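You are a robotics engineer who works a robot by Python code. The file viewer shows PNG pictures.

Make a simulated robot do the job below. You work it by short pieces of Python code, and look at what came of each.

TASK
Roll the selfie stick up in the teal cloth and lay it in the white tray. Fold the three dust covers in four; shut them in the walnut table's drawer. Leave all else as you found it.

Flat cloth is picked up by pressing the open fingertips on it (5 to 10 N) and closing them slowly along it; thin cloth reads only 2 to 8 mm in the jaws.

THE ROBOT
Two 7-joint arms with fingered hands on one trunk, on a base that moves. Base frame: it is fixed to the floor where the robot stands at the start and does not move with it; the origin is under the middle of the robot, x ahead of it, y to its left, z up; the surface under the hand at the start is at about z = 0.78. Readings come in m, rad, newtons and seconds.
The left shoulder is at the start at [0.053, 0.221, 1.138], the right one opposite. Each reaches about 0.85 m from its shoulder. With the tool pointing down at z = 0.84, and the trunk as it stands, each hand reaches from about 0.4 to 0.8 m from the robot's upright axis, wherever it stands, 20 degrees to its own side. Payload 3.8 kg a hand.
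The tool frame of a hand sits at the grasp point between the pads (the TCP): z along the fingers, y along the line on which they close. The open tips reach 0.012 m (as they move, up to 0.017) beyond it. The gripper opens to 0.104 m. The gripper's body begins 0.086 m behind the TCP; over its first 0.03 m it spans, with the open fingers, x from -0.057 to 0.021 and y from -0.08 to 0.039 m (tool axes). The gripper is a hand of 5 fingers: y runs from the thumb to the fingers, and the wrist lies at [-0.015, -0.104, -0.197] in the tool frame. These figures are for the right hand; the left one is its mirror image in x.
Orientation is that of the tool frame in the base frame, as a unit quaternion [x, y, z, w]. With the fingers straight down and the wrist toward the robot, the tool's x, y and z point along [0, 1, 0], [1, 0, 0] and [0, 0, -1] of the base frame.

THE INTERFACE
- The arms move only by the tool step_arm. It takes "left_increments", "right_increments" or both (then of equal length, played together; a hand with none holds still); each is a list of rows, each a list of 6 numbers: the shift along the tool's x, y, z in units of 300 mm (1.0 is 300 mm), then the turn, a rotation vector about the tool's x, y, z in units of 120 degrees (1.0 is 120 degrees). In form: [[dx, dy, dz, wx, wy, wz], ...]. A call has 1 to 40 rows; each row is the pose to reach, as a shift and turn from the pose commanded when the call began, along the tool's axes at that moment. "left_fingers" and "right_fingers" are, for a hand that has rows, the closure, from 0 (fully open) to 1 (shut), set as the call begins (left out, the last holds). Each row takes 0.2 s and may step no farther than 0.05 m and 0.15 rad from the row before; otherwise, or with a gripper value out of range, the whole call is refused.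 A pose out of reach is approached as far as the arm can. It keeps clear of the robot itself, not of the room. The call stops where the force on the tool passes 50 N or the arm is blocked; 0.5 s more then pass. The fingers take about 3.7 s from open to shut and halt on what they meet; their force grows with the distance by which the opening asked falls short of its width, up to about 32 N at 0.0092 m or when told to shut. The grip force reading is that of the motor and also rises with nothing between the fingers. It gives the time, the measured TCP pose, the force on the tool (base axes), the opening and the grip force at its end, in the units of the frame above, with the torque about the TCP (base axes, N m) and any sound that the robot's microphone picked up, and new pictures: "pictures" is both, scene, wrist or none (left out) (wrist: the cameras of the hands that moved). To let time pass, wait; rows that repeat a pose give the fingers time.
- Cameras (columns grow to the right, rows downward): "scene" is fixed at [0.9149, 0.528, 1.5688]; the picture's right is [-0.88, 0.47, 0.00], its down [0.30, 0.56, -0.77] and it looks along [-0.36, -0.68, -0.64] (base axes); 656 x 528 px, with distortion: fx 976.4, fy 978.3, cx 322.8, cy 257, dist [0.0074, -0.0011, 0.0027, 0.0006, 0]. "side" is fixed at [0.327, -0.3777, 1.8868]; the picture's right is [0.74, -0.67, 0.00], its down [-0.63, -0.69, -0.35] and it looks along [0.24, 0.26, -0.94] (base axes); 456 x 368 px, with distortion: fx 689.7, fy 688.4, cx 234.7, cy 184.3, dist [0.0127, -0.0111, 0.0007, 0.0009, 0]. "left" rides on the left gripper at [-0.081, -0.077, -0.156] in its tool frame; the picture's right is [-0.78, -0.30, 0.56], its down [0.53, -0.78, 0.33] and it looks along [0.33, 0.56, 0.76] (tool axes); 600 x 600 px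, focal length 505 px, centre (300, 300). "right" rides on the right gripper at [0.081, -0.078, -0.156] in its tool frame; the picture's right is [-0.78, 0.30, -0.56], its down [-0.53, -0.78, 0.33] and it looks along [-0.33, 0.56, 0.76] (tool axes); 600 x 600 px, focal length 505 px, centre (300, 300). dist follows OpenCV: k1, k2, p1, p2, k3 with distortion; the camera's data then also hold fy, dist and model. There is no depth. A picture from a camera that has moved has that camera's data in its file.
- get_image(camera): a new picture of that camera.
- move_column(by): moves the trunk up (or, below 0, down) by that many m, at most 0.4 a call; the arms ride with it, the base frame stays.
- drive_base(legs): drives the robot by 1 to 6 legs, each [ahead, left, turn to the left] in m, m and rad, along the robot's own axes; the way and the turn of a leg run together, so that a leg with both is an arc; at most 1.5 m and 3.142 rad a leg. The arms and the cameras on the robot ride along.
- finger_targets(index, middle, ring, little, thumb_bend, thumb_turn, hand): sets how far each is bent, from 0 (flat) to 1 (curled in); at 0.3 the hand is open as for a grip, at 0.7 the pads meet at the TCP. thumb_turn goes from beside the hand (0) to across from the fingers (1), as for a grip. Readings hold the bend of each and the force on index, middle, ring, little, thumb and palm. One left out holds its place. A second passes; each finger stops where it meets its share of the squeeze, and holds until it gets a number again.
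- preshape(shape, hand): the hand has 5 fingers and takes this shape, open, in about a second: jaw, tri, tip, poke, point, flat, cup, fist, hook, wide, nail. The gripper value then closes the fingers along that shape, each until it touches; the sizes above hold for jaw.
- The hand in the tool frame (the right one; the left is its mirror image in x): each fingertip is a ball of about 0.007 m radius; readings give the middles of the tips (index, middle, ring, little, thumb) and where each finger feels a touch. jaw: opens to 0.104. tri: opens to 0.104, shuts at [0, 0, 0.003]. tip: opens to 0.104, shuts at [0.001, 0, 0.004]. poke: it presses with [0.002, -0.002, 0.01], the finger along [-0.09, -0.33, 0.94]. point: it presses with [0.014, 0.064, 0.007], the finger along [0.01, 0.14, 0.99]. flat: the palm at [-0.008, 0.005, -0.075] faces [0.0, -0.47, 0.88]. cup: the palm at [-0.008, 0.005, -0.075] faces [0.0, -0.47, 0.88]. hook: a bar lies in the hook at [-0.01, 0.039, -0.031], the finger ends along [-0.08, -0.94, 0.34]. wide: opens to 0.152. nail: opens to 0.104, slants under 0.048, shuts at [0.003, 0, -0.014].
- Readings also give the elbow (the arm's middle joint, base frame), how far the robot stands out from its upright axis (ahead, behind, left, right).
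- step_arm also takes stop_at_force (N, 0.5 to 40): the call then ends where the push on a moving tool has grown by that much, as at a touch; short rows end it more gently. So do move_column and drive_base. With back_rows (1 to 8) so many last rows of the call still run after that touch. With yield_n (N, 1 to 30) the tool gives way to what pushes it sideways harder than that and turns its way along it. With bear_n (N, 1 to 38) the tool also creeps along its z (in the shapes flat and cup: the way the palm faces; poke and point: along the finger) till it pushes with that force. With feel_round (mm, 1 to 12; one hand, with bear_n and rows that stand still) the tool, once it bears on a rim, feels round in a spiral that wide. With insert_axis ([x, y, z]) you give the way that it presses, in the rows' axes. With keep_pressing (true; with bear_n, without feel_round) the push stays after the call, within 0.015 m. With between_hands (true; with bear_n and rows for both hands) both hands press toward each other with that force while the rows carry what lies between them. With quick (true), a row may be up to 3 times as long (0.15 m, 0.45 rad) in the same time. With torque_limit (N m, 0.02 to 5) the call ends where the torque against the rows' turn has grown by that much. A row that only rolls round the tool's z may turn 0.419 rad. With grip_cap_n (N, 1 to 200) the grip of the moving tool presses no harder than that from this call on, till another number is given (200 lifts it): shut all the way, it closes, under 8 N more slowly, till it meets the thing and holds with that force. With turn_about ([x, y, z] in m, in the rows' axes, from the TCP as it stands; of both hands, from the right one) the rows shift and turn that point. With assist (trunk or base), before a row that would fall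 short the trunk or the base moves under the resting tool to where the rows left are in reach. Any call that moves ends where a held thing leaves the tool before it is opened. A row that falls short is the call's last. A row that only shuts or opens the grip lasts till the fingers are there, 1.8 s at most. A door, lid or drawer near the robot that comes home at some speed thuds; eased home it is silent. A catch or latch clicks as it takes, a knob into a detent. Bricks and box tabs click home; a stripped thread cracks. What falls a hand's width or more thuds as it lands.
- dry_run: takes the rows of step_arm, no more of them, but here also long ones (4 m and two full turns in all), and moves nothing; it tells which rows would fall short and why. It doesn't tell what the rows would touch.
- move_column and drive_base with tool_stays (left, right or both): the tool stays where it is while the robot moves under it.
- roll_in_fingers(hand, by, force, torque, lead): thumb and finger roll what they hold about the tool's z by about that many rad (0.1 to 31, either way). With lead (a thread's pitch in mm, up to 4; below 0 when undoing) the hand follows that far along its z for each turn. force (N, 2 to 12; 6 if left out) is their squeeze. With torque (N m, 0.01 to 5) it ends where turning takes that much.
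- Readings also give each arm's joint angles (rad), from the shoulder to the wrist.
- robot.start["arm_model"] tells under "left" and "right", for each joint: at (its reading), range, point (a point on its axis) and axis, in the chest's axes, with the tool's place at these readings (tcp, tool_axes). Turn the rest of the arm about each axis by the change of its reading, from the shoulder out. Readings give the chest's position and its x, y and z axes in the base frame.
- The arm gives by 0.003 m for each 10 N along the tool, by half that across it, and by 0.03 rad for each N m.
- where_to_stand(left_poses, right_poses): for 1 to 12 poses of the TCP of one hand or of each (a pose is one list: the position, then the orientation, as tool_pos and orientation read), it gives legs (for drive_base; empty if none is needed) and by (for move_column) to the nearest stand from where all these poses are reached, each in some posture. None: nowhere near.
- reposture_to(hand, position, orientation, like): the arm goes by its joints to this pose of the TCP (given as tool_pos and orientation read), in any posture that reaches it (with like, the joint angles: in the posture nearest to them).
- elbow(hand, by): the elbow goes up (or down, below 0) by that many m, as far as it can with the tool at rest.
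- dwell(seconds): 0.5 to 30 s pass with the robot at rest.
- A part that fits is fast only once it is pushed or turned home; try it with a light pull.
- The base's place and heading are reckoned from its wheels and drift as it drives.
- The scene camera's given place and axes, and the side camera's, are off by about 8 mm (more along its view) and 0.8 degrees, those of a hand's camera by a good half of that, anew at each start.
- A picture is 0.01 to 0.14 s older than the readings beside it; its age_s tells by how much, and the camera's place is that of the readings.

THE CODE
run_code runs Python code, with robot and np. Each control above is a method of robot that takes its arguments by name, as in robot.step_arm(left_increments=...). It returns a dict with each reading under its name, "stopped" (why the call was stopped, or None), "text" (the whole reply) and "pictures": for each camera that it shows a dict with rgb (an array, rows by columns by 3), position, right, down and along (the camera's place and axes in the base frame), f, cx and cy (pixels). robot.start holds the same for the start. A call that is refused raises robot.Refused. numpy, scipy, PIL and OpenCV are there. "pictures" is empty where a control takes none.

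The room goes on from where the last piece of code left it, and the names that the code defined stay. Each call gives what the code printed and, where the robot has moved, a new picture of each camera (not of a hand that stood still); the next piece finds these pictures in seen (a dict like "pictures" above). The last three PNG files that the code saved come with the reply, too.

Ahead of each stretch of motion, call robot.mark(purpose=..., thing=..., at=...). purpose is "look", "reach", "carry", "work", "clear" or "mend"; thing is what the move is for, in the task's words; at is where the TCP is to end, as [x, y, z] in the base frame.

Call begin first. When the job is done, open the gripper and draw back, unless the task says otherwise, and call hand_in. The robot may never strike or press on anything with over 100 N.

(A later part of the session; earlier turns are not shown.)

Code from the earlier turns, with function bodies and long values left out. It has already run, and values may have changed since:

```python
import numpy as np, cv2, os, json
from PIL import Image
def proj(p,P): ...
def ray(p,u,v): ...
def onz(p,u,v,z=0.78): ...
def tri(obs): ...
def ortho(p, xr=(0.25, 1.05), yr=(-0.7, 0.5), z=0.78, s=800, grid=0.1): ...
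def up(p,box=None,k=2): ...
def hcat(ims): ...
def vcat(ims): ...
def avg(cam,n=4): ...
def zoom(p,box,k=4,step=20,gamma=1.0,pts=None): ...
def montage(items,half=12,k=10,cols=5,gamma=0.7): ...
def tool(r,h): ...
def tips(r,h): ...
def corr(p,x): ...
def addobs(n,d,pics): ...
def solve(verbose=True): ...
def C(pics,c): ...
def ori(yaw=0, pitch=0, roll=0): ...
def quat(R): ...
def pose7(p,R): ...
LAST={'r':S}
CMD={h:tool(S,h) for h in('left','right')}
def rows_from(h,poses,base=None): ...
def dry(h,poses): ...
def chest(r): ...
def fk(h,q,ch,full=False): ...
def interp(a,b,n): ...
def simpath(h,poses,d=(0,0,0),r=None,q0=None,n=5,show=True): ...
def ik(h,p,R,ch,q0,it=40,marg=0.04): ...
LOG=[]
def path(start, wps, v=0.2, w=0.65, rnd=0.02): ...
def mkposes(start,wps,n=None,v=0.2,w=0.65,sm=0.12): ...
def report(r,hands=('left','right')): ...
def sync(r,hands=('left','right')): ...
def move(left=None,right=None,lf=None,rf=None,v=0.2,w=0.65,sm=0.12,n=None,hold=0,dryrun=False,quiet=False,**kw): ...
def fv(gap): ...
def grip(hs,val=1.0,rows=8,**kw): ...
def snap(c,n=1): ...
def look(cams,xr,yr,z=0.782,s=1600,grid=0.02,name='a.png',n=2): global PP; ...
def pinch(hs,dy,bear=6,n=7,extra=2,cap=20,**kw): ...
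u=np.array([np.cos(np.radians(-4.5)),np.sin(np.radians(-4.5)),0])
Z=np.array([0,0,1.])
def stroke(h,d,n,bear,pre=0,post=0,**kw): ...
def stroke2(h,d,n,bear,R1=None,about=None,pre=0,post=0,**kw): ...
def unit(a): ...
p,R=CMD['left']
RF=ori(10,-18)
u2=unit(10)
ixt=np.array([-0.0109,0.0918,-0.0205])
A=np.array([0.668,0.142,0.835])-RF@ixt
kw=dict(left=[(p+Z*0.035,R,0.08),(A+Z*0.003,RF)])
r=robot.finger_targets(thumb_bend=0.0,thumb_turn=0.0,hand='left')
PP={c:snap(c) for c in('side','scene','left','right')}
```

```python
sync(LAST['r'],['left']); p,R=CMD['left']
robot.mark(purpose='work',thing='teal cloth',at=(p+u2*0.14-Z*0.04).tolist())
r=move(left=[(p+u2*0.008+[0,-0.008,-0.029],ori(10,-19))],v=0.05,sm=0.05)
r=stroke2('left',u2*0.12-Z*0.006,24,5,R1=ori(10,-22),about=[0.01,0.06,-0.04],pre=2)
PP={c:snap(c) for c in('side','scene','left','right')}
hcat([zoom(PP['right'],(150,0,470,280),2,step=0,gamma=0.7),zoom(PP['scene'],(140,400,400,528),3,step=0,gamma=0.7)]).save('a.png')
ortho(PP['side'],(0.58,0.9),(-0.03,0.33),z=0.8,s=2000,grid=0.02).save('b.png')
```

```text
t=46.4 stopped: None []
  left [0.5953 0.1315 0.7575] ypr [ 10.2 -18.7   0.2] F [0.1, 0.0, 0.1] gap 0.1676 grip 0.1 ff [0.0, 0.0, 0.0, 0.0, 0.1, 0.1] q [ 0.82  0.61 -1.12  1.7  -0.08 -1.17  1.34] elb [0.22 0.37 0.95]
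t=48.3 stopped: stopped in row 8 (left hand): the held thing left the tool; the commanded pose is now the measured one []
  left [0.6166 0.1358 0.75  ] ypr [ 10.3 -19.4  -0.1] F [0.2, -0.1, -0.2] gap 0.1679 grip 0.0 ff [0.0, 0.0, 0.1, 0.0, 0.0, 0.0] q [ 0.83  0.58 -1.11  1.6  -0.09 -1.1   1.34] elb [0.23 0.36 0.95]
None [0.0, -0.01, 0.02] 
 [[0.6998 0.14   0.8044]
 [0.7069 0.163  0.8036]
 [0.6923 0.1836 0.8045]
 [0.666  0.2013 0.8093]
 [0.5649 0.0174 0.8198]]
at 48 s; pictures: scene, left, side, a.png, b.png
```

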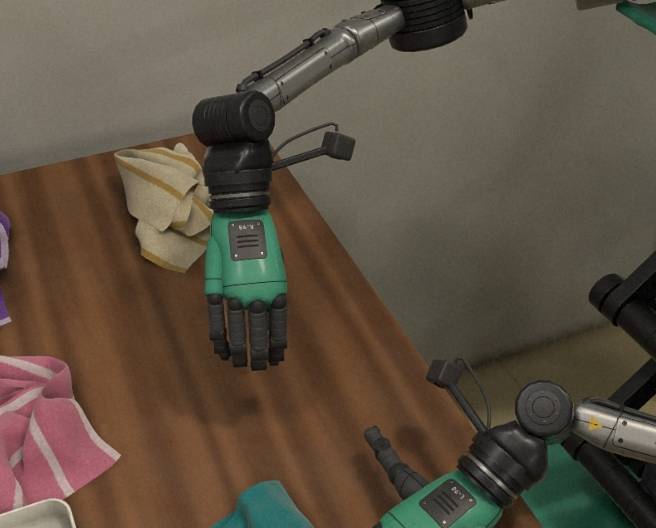

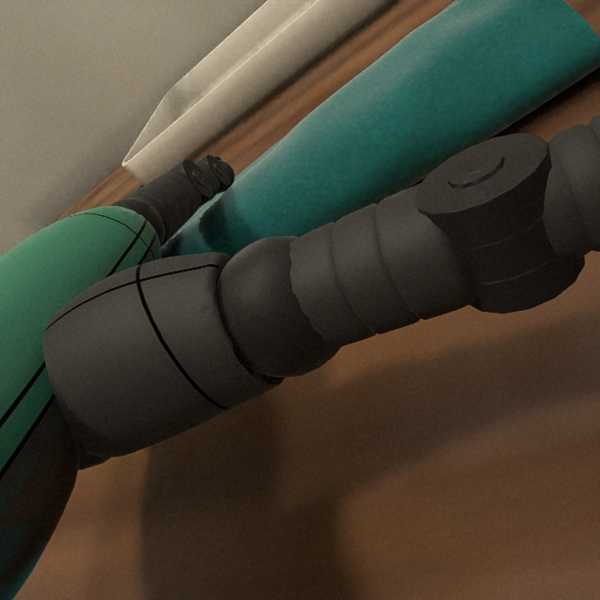

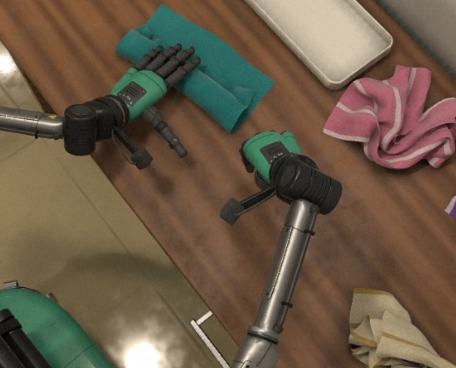

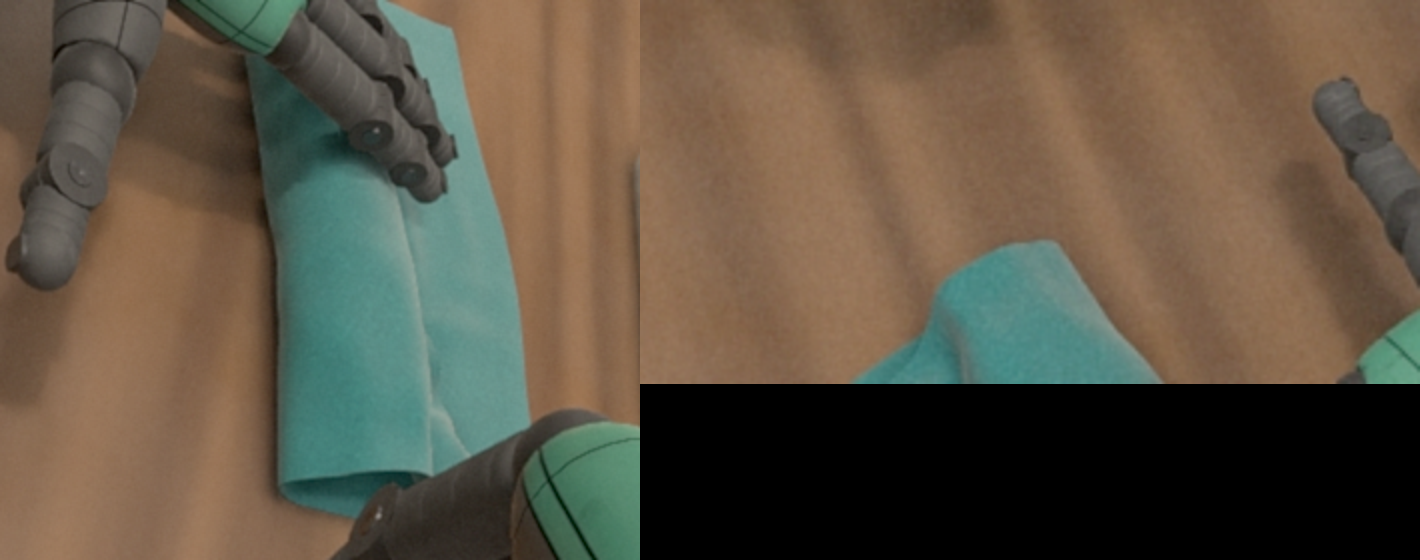

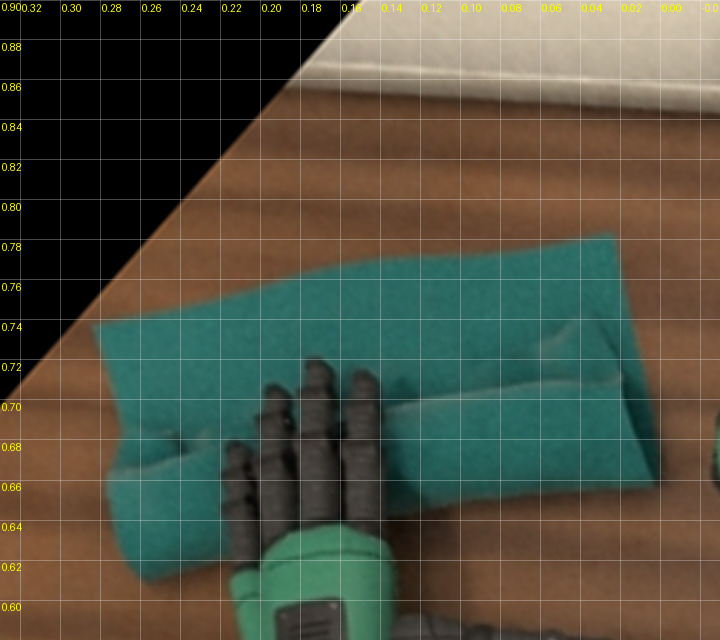

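```python
print(LOG[-1][:200])
r=stroke2('left',u2*0.05-Z*0.003,12,6,R1=ori(10,-20.5),about=[0.01,0.06,-0.04],pre=4)
def rl():
    global PP
    PP={c:snap(c) for c in('side','scene','left','right')}
    hcat([zoom(PP['right'],(150,0,470,280),2,step=0,gamma=0.7),zoom(PP['scene'],(140,400,400,528),3,step=0,gamma=0.7)]).save('a.png')
    ortho(PP['side'],(0.58,0.9),(-0.03,0.33),z=0.8,s=2000,grid=0.02).save('b.png')
rl()
```

```text
clock: 48.3
left_tool_pos: [0.6166, 0.1358, 0.75]
left_orientation: [0.632, 0.757, 0.129, 0.109]
left_ft_force: [0.2, -0.1, -0.2]
left_moment: [0.0, -0.01, 0.02]
left_finger_gap: 0.1679
left_grip_forc
t=52.0 stopped: None []
  left [0.6714 0.1455 0.7326] ypr [ 10.2 -20.4   0.4] F [-0.3, -0.4, 2.0] gap 0.1679 grip 0.1 ff [0.0, 0.0, 0.0, 0.2, 0.1, 0.0] q [ 0.9   0.46 -1.09  1.32 -0.1  -0.94  1.31] elb [0.25 0.33 0.95]
None [0.14, -0.06, 0.07] 
 [[0.7538 0.1492 0.7883]
 [0.7608 0.1723 0.7878]
 [0.7462 0.1928 0.7888]
 [0.7194 0.2098 0.7948]
 [0.6189 0.0263 0.8003]]
at 52 s; pictures: scene, left, side, a.png, b.png
```

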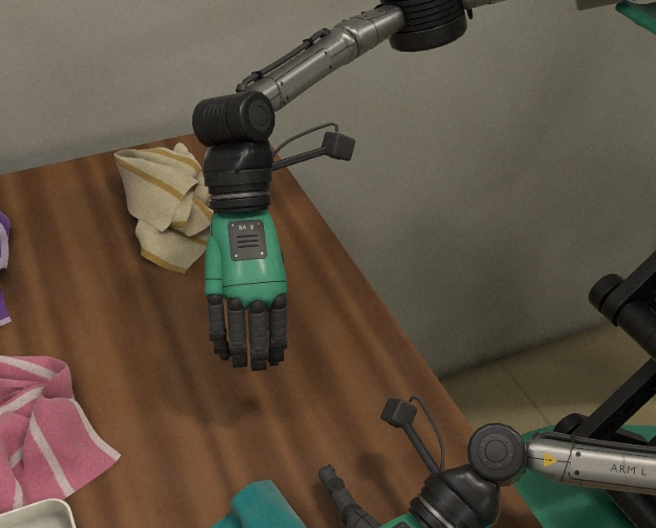

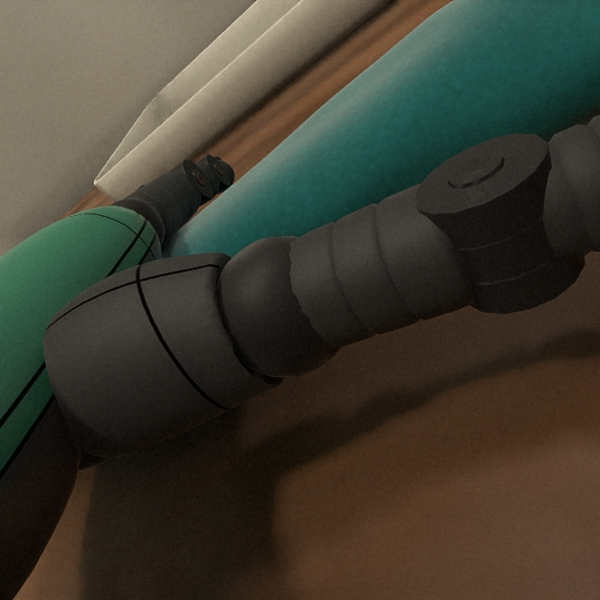

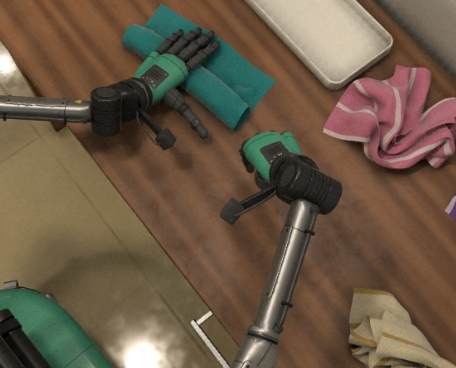

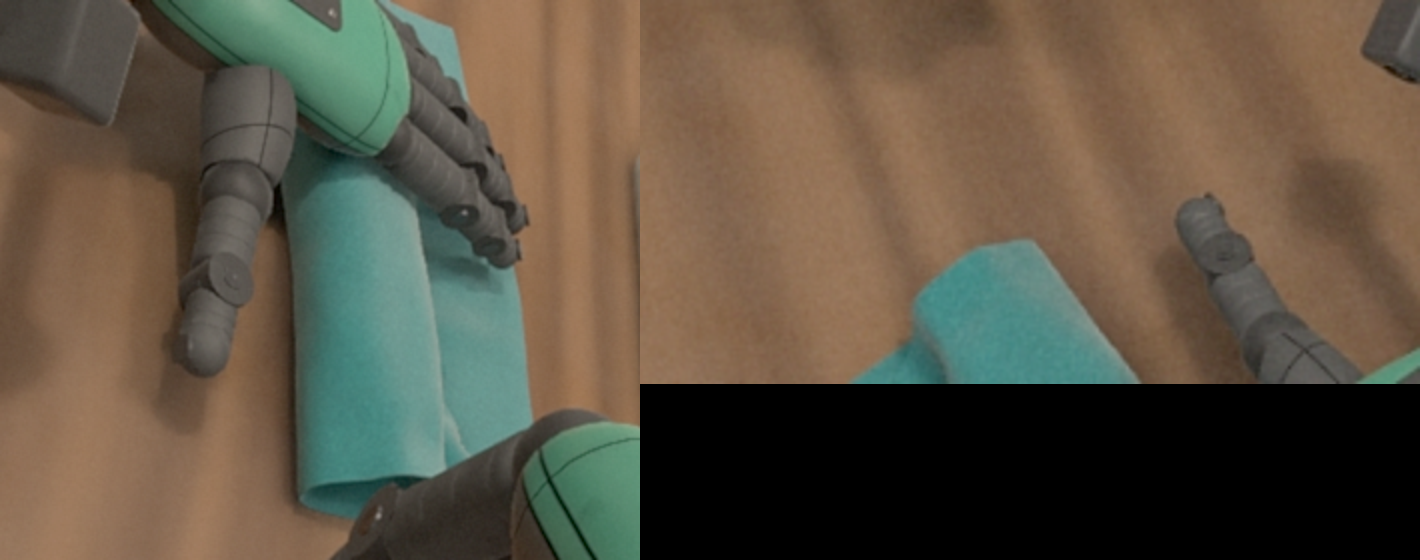

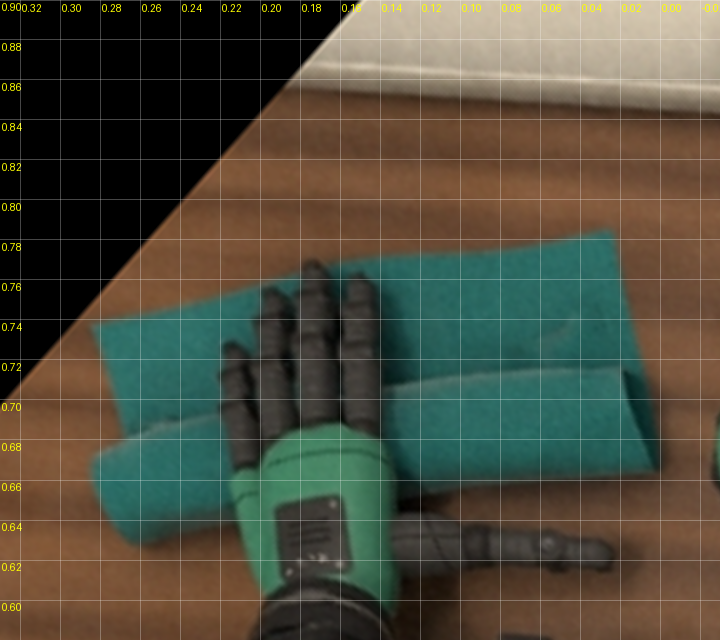

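```python
r=LAST['r']; T=tips(r,'left')
a=zoom(PP['right'],(200,0,450,280),4,step=20,gamma=0.7,pts=proj(PP['right'],T))
b=zoom(PP['side'],(110,0,290,160),5,step=10,gamma=0.7,pts=proj(PP['side'],T))
a.save('a.png');b.save('b.png')
print(proj(PP['right'],T),proj(PP['side'],T),proj(PP['scene'],T))
```

```text
[[393.2632 132.4216]
 [397.9718 115.744 ]
 [385.2282  89.6643]
 [365.757   55.3575]
 [244.1223 182.6947]] [[215.7894  48.3955]
 [210.4224  38.1694]
 [197.0247  35.2689]
 [179.639   35.7821]
 [203.4763 136.3522]] [[251.6791 649.667 ]
 [255.4523 678.0155]
 [282.7311 691.6389]
 [322.2274 691.8148]
 [327.1158 472.528 ]]
at 52 s; pictures: a.png, b.png
```

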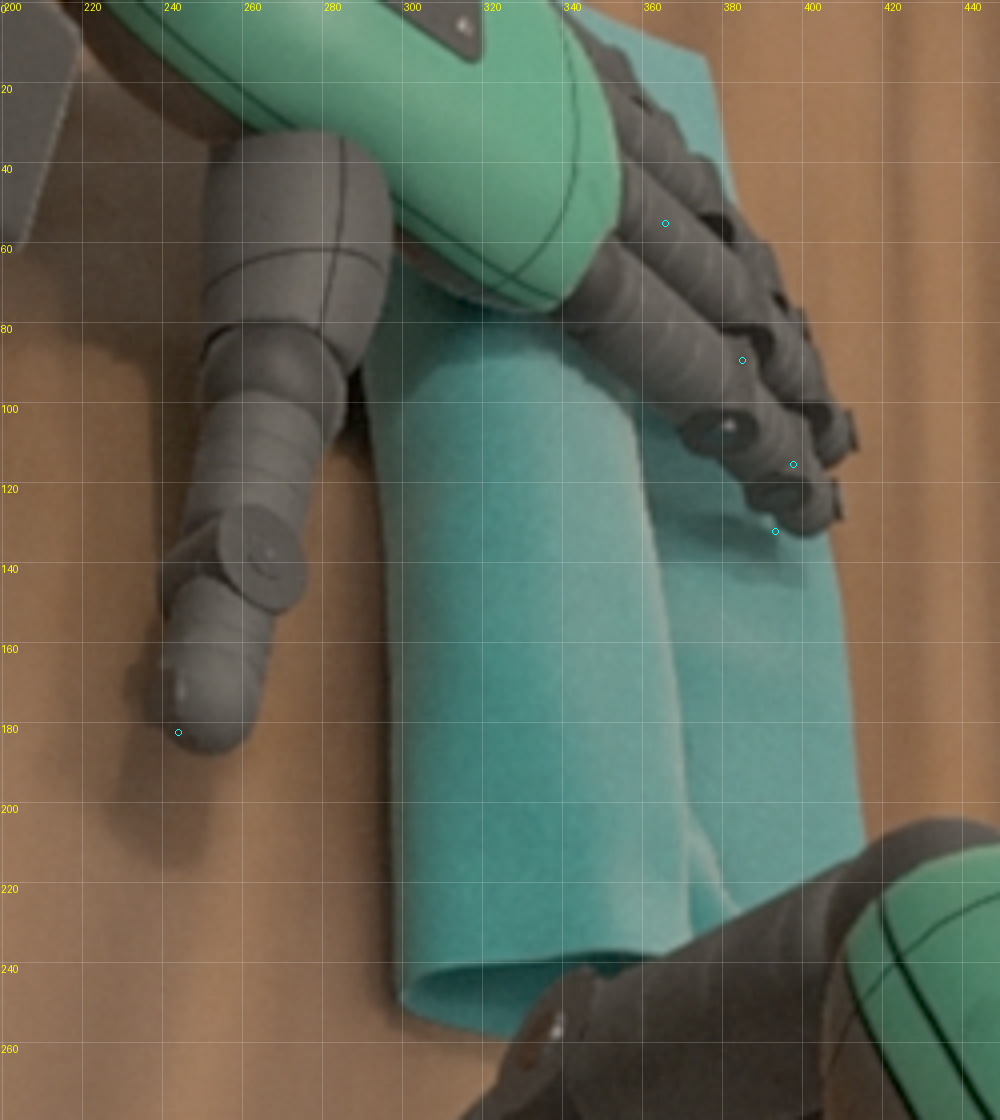

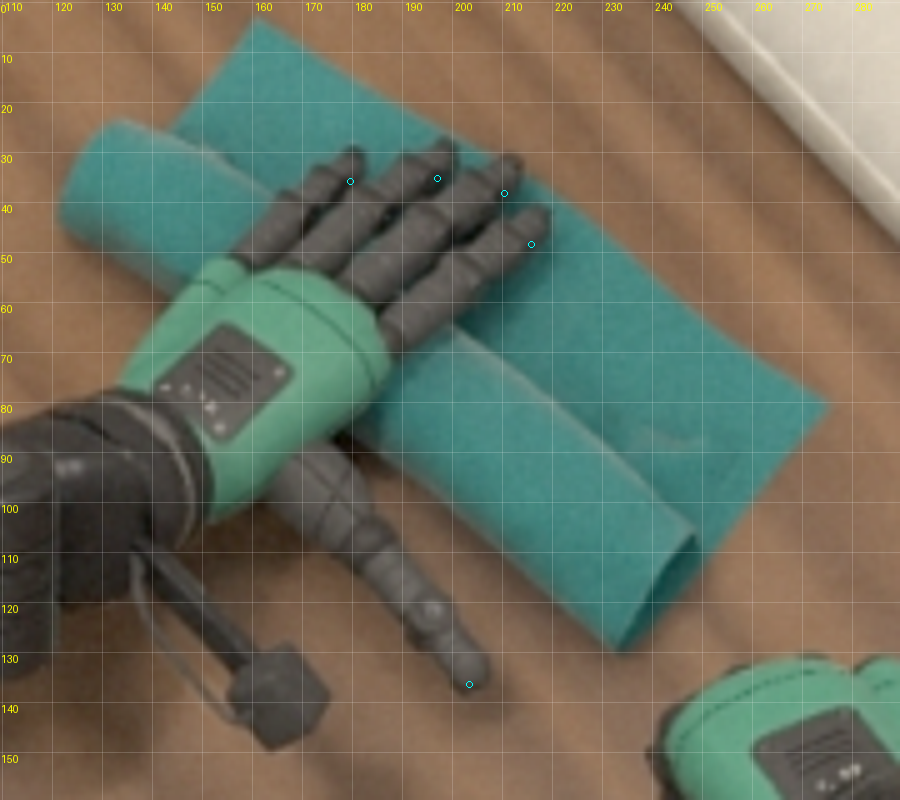

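```python
for n,a,b in[('index',(401,126.5),(216.5,44.5)),('thumb',(252.5,176),(203.5,133)),('end near',(299,249),(233,130)),('farL corner',(376,13),(161,2.5))]:
    print(n,tri([(PP['right'],*a),(PP['side'],*b)]))
print(T)
print(onz(PP['side'],161,2.5,0.782),onz(PP['side'],275.5,80.5,0.782))
for z in(0.795,0.80,0.805,0.81,0.815):
    print(z,'far silhouette R',onz(PP['right'],364,160,z),onz(PP['right'],371,220,z),'side',onz(PP['side'],202,65,z),onz(PP['side'],225,84,z),onz(PP['side'],248,106,z))
```

```text
index (array([0.757 , 0.1517, 0.7949]), [0.8385040931640905, 0.36496576910872985])
thumb (array([0.6216, 0.0291, 0.8053]), [0.2107026720189209, 0.0643617534917376])
end near (array([0.6697, 0.0078, 0.7835]), [0.47470242136854146, 0.14844103287475247])
farL corner (array([0.7434, 0.2946, 0.7843]), [0.618992304088843, 0.3019415162002282])
[[0.7538 0.1492 0.7883]
 [0.7608 0.1723 0.7878]
 [0.7462 0.1928 0.7888]
 [0.7194 0.2098 0.7948]
 [0.6189 0.0263 0.8003]]
[0.7449 0.2958 0.782 ] [0.7926 0.0308 0.782 ]
0.795 far silhouette R [0.7154 0.0959 0.795 ] [0.7209 0.045  0.795 ] side [0.7101 0.1364 0.795 ] [0.7154 0.0801 0.795 ] [0.7167 0.0207 0.795 ]
0.8 far silhouette R [0.711  0.0902 0.8   ] [0.7164 0.0405 0.8   ] side [0.7083 0.134  0.8   ] [0.7136 0.078  0.8   ] [0.7149 0.0189 0.8   ]
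0.805 far silhouette R [0.7067 0.0846 0.805 ] [0.712 0.036 0.805] side [0.7066 0.1317 0.805 ] [0.7118 0.0759 0.805 ] [0.7131 0.0171 0.805 ]
0.81 far silhouette R [0.7023 0.0789 0.81  ] [0.7075 0.0315 0.81  ] side [0.7048 0.1293 0.81  ] [0.71   0.0738 0.81  ] [0.7113 0.0152 0.81  ]
0.815 far silhouette R [0.698  0.0733 0.815 ] [0.7031 0.0269 0.815 ] side [0.703  0.1269 0.815 ] [0.7082 0.0717 0.815 ] [0.7095 0.0134 0.815 ]
at 52 s; pictures: none, as the robot has not moved
```

```python
p,R=CMD['left']
RF=ori(9,-26); u2=unit(9)
ixt=np.array(LAST['r']['left_fingertips'][0])
A=np.array([0.703,0.137,0.812])-RF@ixt
kw=dict(left=[(p+Z*0.028,R,0.08),(A+Z*0.012,RF,0.1),(A,RF,0.05)])
move(**kw,dryrun=True)
robot.mark(purpose='work',thing='teal cloth',at=(A+u2*0.11).tolist())
r=move(**kw,v=0.1); sync(r,['left'])
r=stroke2('left',[0,0,0],1,7,pre=6)
rl()
```

```text
8 rows; every row is in reach
left 
t=52.8 stopped: stopped in row 3 (left hand): the held thing left the tool; the commanded pose is now the measured one []
  left [0.6685 0.1462 0.7532] ypr [  9.9 -20.7   0.1] F [0.3, 0.0, -0.2] gap 0.1679 grip 0.0 ff [0.0, 0.0, 0.0, 0.0, 0.0, 0.0] q [ 0.9   0.49 -1.08  1.39 -0.07 -0.98  1.28] elb [0.25 0.34 0.95]
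t=54.6 stopped: None []
  left [0.6761 0.1475 0.7326] ypr [  9.8 -20.6   0. ] F [0.3, -0.1, 0.1] gap 0.1679 grip 0.2 ff [0.0, 0.1, 0.0, 0.0, 0.0, 0.0] q [ 0.9   0.46 -1.08  1.3  -0.1  -0.92  1.29] elb [0.25 0.33 0.95]
None [0.0, 0.03, 0.03] 
 [[0.7582 0.1507 0.7886]
 [0.7655 0.1737 0.7881]
 [0.751  0.1943 0.7889]
 [0.725  0.2108 0.7931]
 [0.6221 0.0291 0.8007]]
at 55 s; pictures: scene, left, side, a.png, b.png
```

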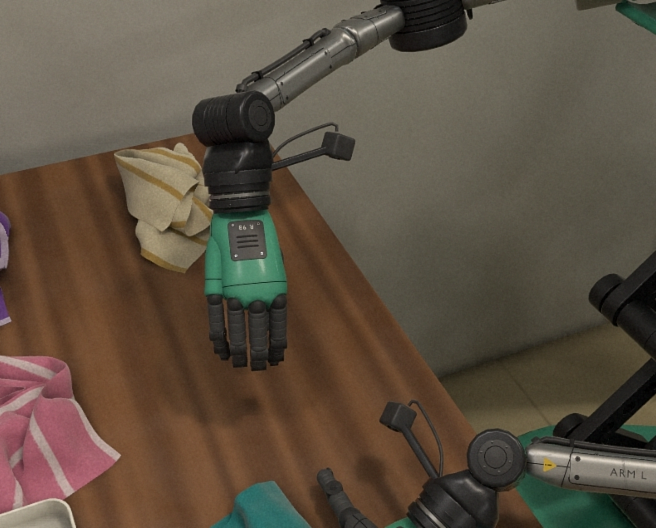

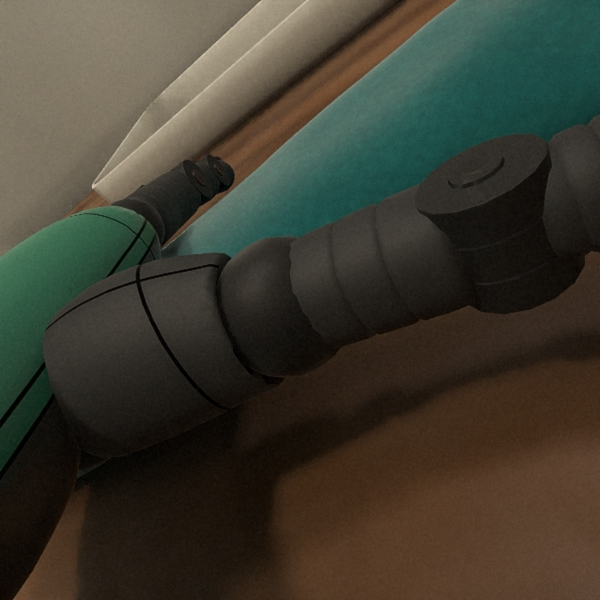

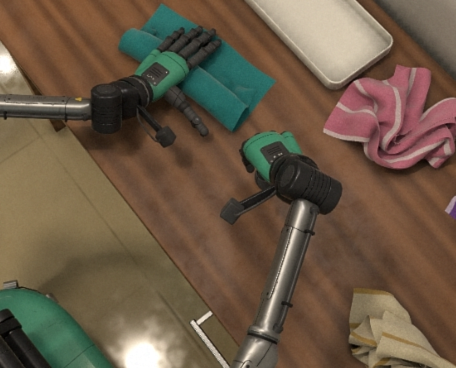

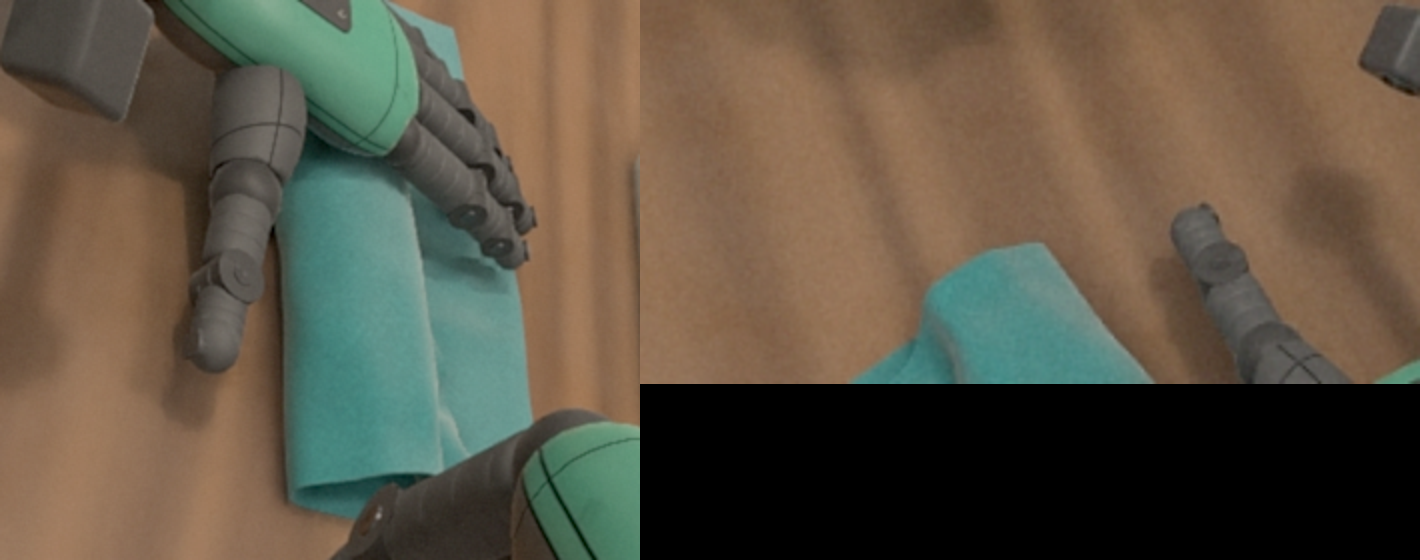

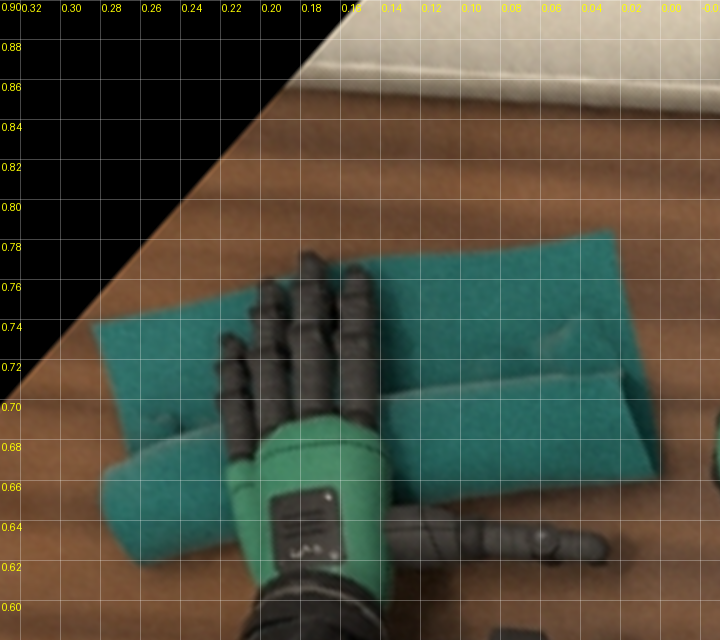

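```python
p,R=CMD['left']
A=np.array([0.695,0.137,0.811])-RF@ixt
kw=dict(left=[(p+Z*0.028,R,0.08),(A+Z*0.012,RF,0.1),(A,RF,0.05)])
robot.mark(purpose='work',thing='teal cloth',at=(A+u2*0.11).tolist())
r=move(**kw,v=0.1); sync(r,['left'])
if r['stopped']:
    r=move(left=kw['left'][1:],v=0.1); sync(r,['left'])
if not r['stopped']:
    r=stroke2('left',[0,0,0],1,7,pre=6)
rl()
```

```text
t=56.3 stopped: None []
  left [0.618  0.1361 0.7485] ypr [  9.  -26.2  -0.1] F [0.3, -0.1, 0.0] gap 0.1679 grip 0.0 ff [0.0, 0.0, 0.0, 0.0, 0.1, 0.0] q [ 0.77  0.58 -1.1   1.61 -0.28 -1.05  1.42] elb [0.21 0.36 0.93]
t=57.9 stopped: None []
  left [0.6244 0.1363 0.7394] ypr [  9.  -26.7   0. ] F [-0.2, 0.3, 4.0] gap 0.1685 grip 0.4 ff [0.0, 0.0, 0.1, 0.0, 0.0, 0.1] q [ 0.77  0.56 -1.1   1.56 -0.31 -1.02  1.44] elb [0.22 0.35 0.93]
None [0.13, -0.29, 0.07] 
 [[0.7006 0.1373 0.8062]
 [0.7078 0.1602 0.8045]
 [0.6936 0.1811 0.8041]
 [0.667  0.1996 0.8074]
 [0.562  0.0176 0.7993]]
at 58 s; pictures: scene, left, side, a.png, b.png
```

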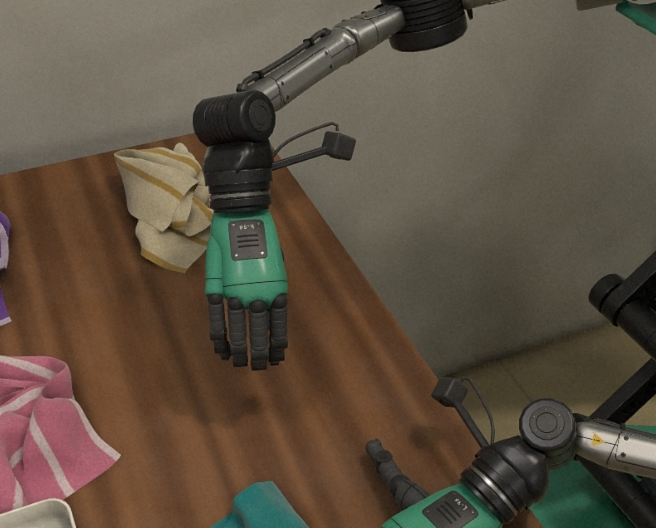

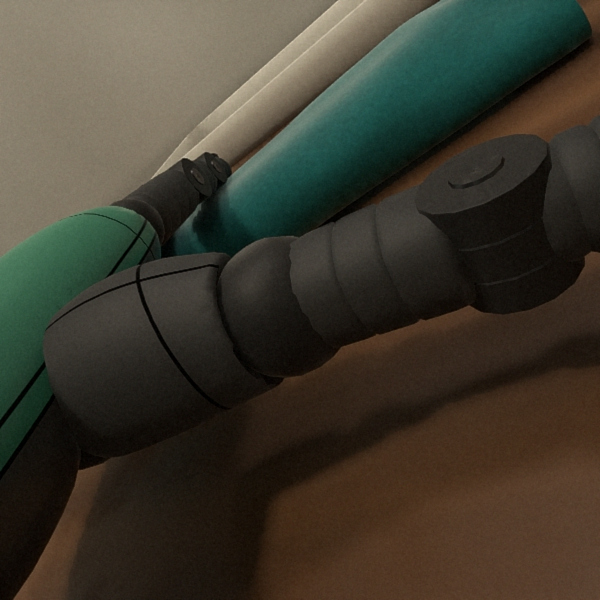

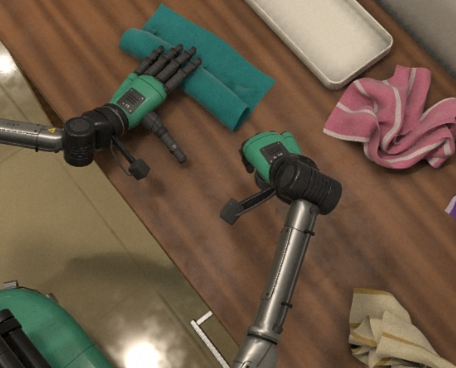

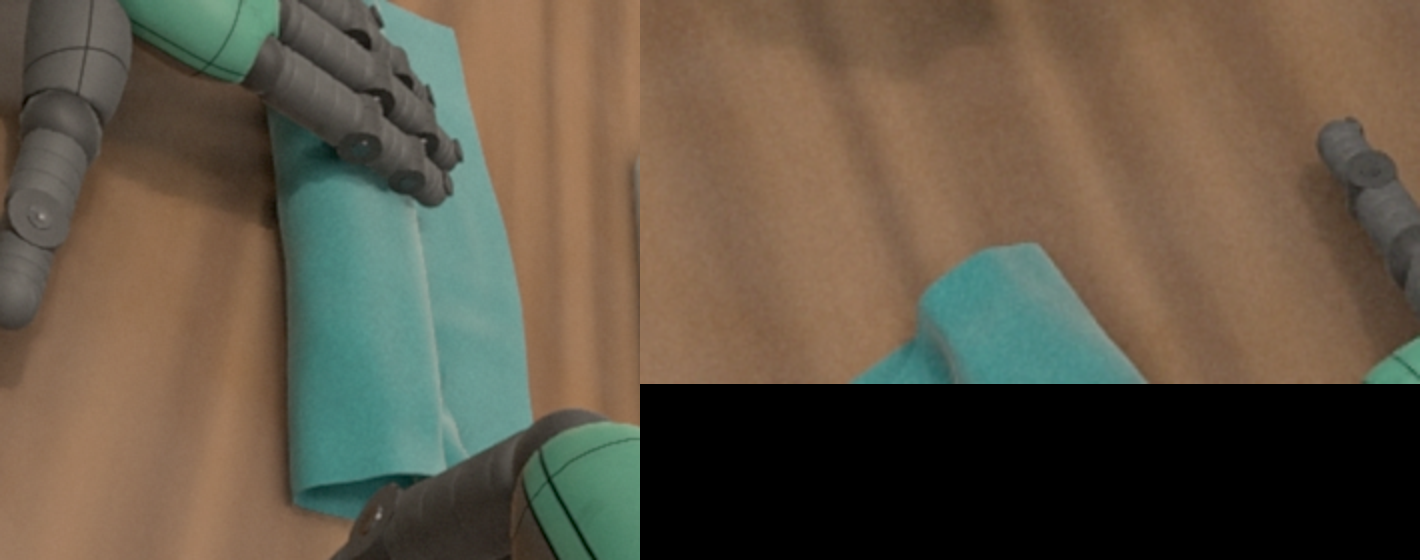

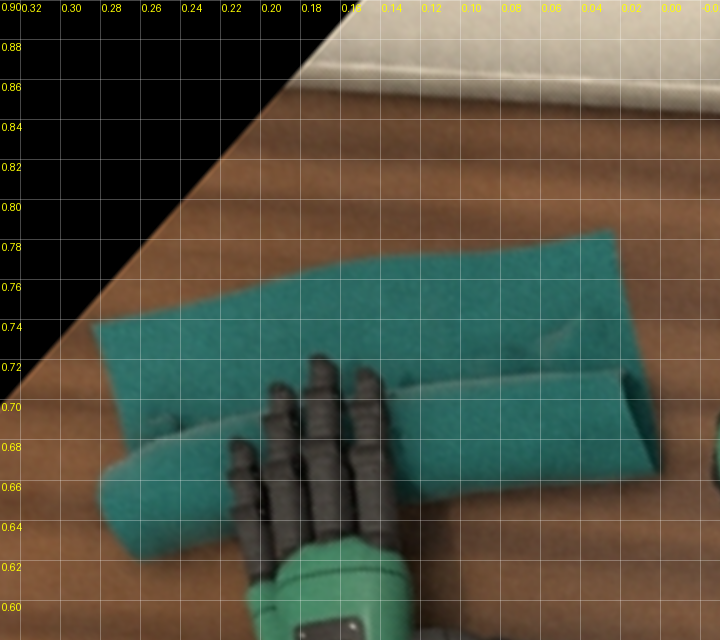

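```python
r=stroke2('left',u2*0.075-Z*0.005,19,7,R1=ori(9,-25.5),about=[0.01,0.06,-0.04],pre=1)
rl()
```

```text
t=62.9 stopped: stopped in row 20 (left hand): the held thing left the tool; the commanded pose is now the measured one []
  left [0.6966 0.1485 0.7329] ypr [  8.8 -25.2   0.6] F [-0.2, -0.2, 1.8] gap 0.1682 grip 0.0 ff [0.0, 0.0, 0.0, 0.2, 0.0, 0.0] q [ 0.9   0.41 -1.06  1.21 -0.23 -0.84  1.35] elb [0.25 0.31 0.94]
None [0.09, -0.03, 0.06] 
 [[0.7747 0.1487 0.7954]
 [0.7817 0.1723 0.7958]
 [0.7675 0.1931 0.7959]
 [0.7399 0.2109 0.7992]
 [0.6361 0.0294 0.7939]]
at 63 s; pictures: scene, left, side, a.png, b.png
```

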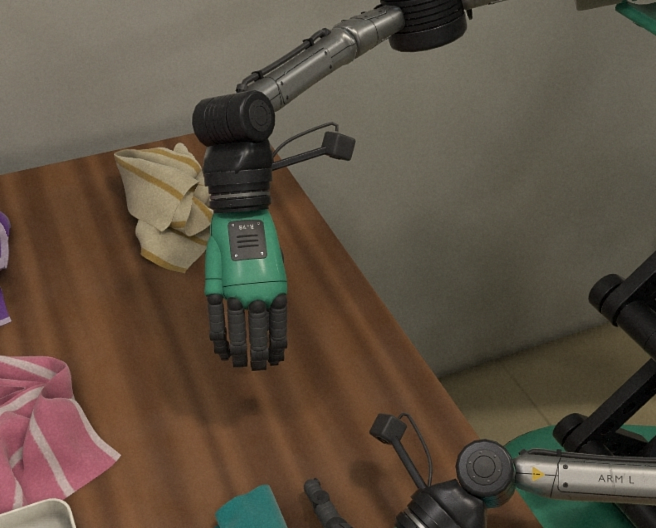

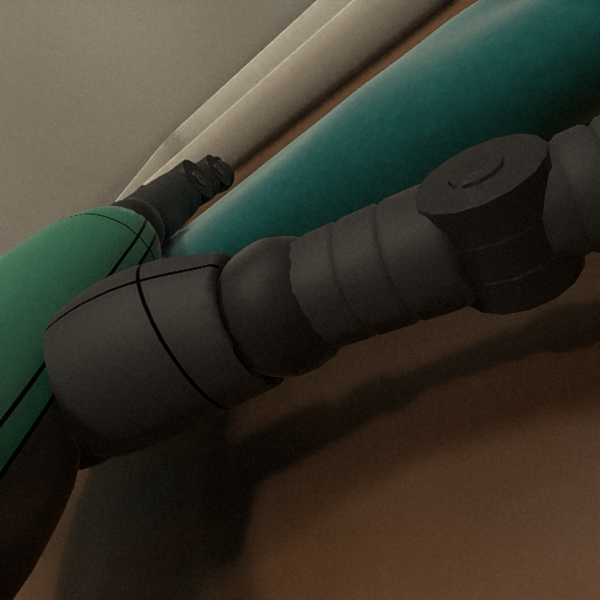

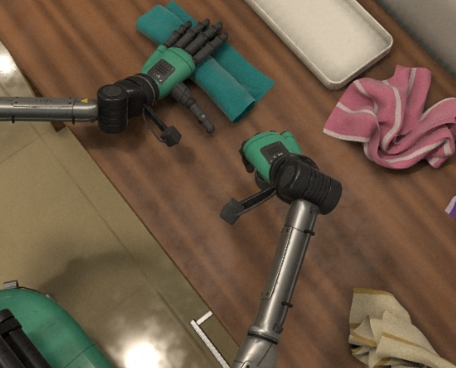

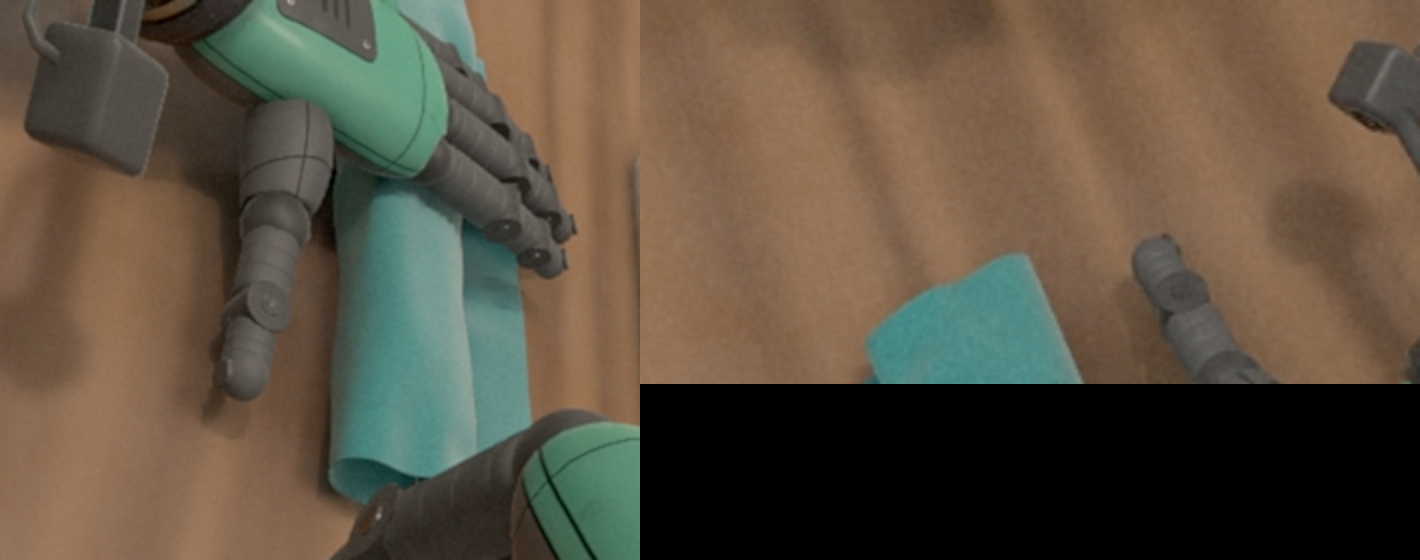

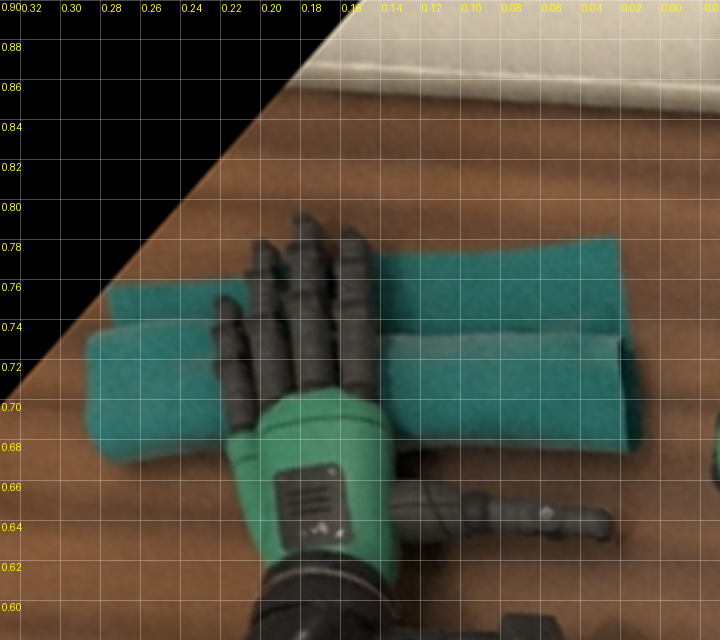

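```python
PP['side']=snap('side',8);PP['scene']=snap('scene',4);PP['right']=snap('right',3)
def enh(I,lo=2,hi=99.5):
    a=np.asarray(I).astype(float); l,h=np.percentile(a,lo),np.percentile(a,hi); return Image.fromarray(np.clip((a-l)/(h-l)*255,0,255).astype(np.uint8))
enh(zoom(PP['side'],(120,0,290,140),7,step=0)).save('a.png')
hcat([enh(zoom(PP['right'],(280,60,440,280),4,step=0)),enh(zoom(PP['scene'],(200,470,320,528),6,step=0))]).save('b.png')
```

```text
at 63 s; pictures: a.png, b.png
```

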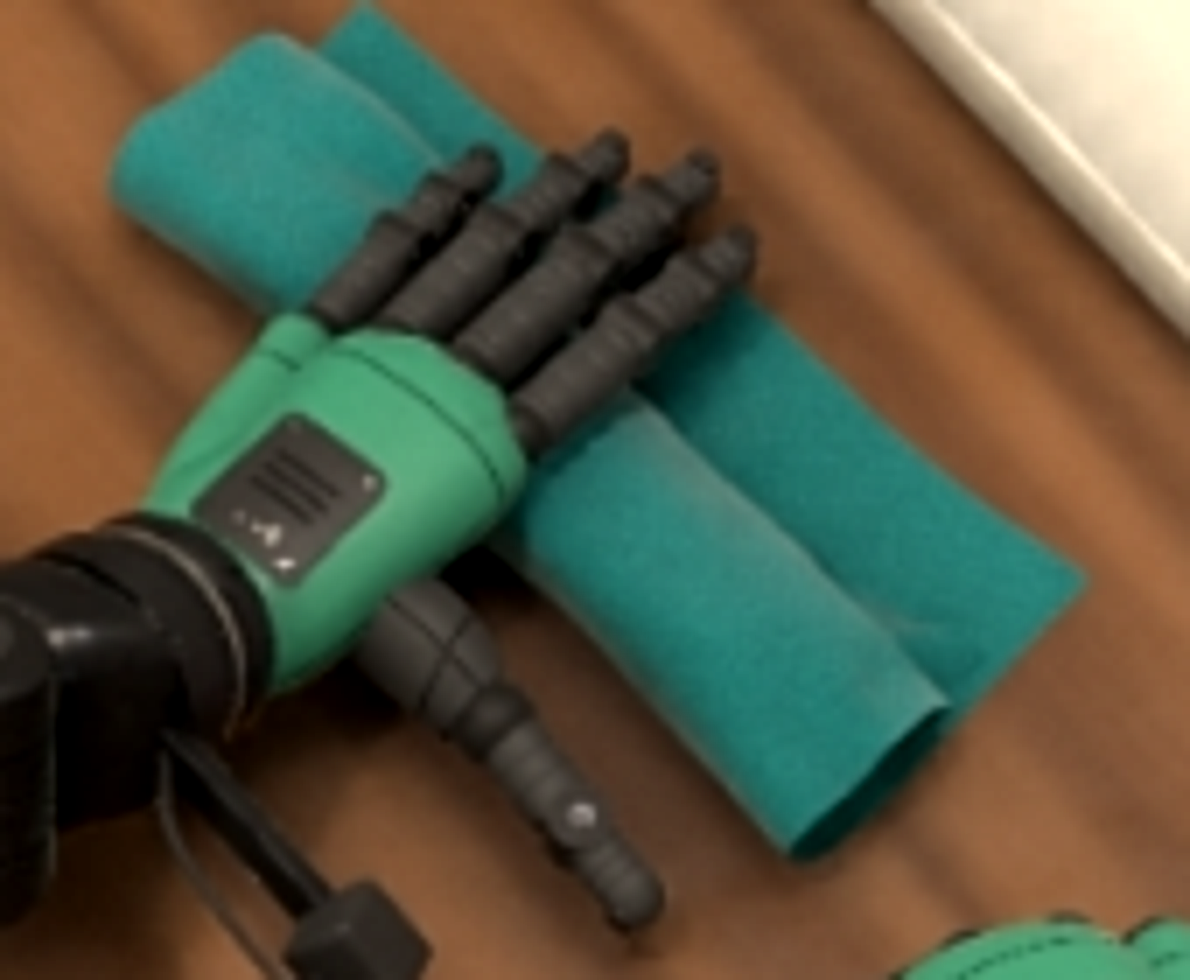

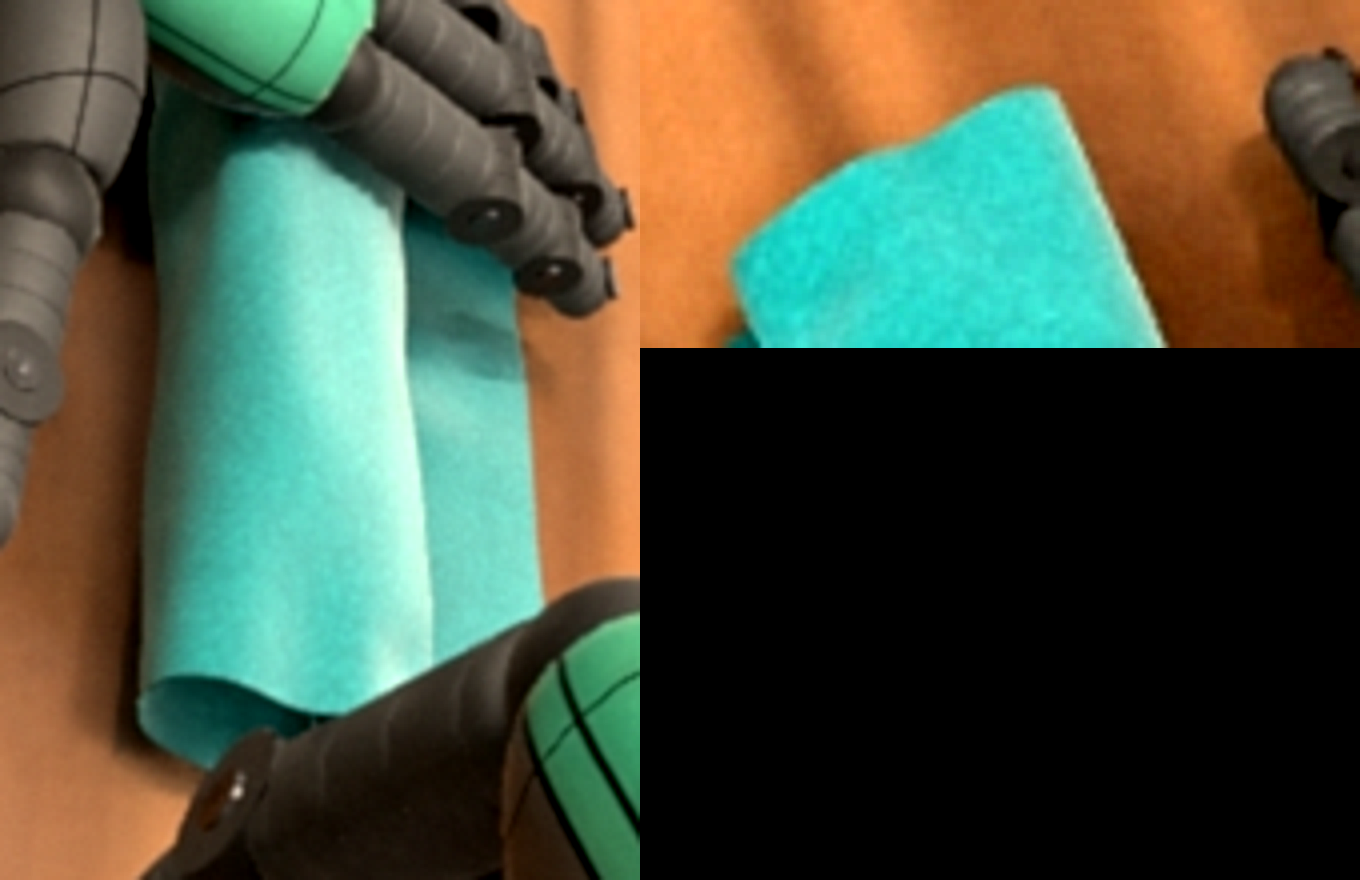

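```python
robot.mark(purpose='mend',thing='teal cloth',at=[0.59,0.145,0.745])
r=stroke2('left',-unit(3)*0.10+Z*0.006,25,7,pre=3)
rl()
```

```text
t=68.8 stopped: None []
  left [0.6066 0.1441 0.7317] ypr [  8.6 -25.7   0.8] F [4.0, 0.1, 12.3] gap 0.1685 grip 0.8 ff [0.4, 0.1, 0.0, 0.8, 0.0, 0.1] q [ 0.69  0.58 -1.04  1.61 -0.32 -1.02  1.39] elb [0.2  0.36 0.92]
[[-0.011, 0.0458, -0.0579], None, None, [0.0518, 0.0523, -0.0531], None] [0.33, 0.09, -0.05] 
 [[0.6837 0.1426 0.7974]
 [0.6913 0.1673 0.7954]
 [0.6771 0.1881 0.7955]
 [0.6502 0.2044 0.8012]
 [0.5454 0.0257 0.7927]]
at 69 s; pictures: scene, left, side, a.png, b.png
```

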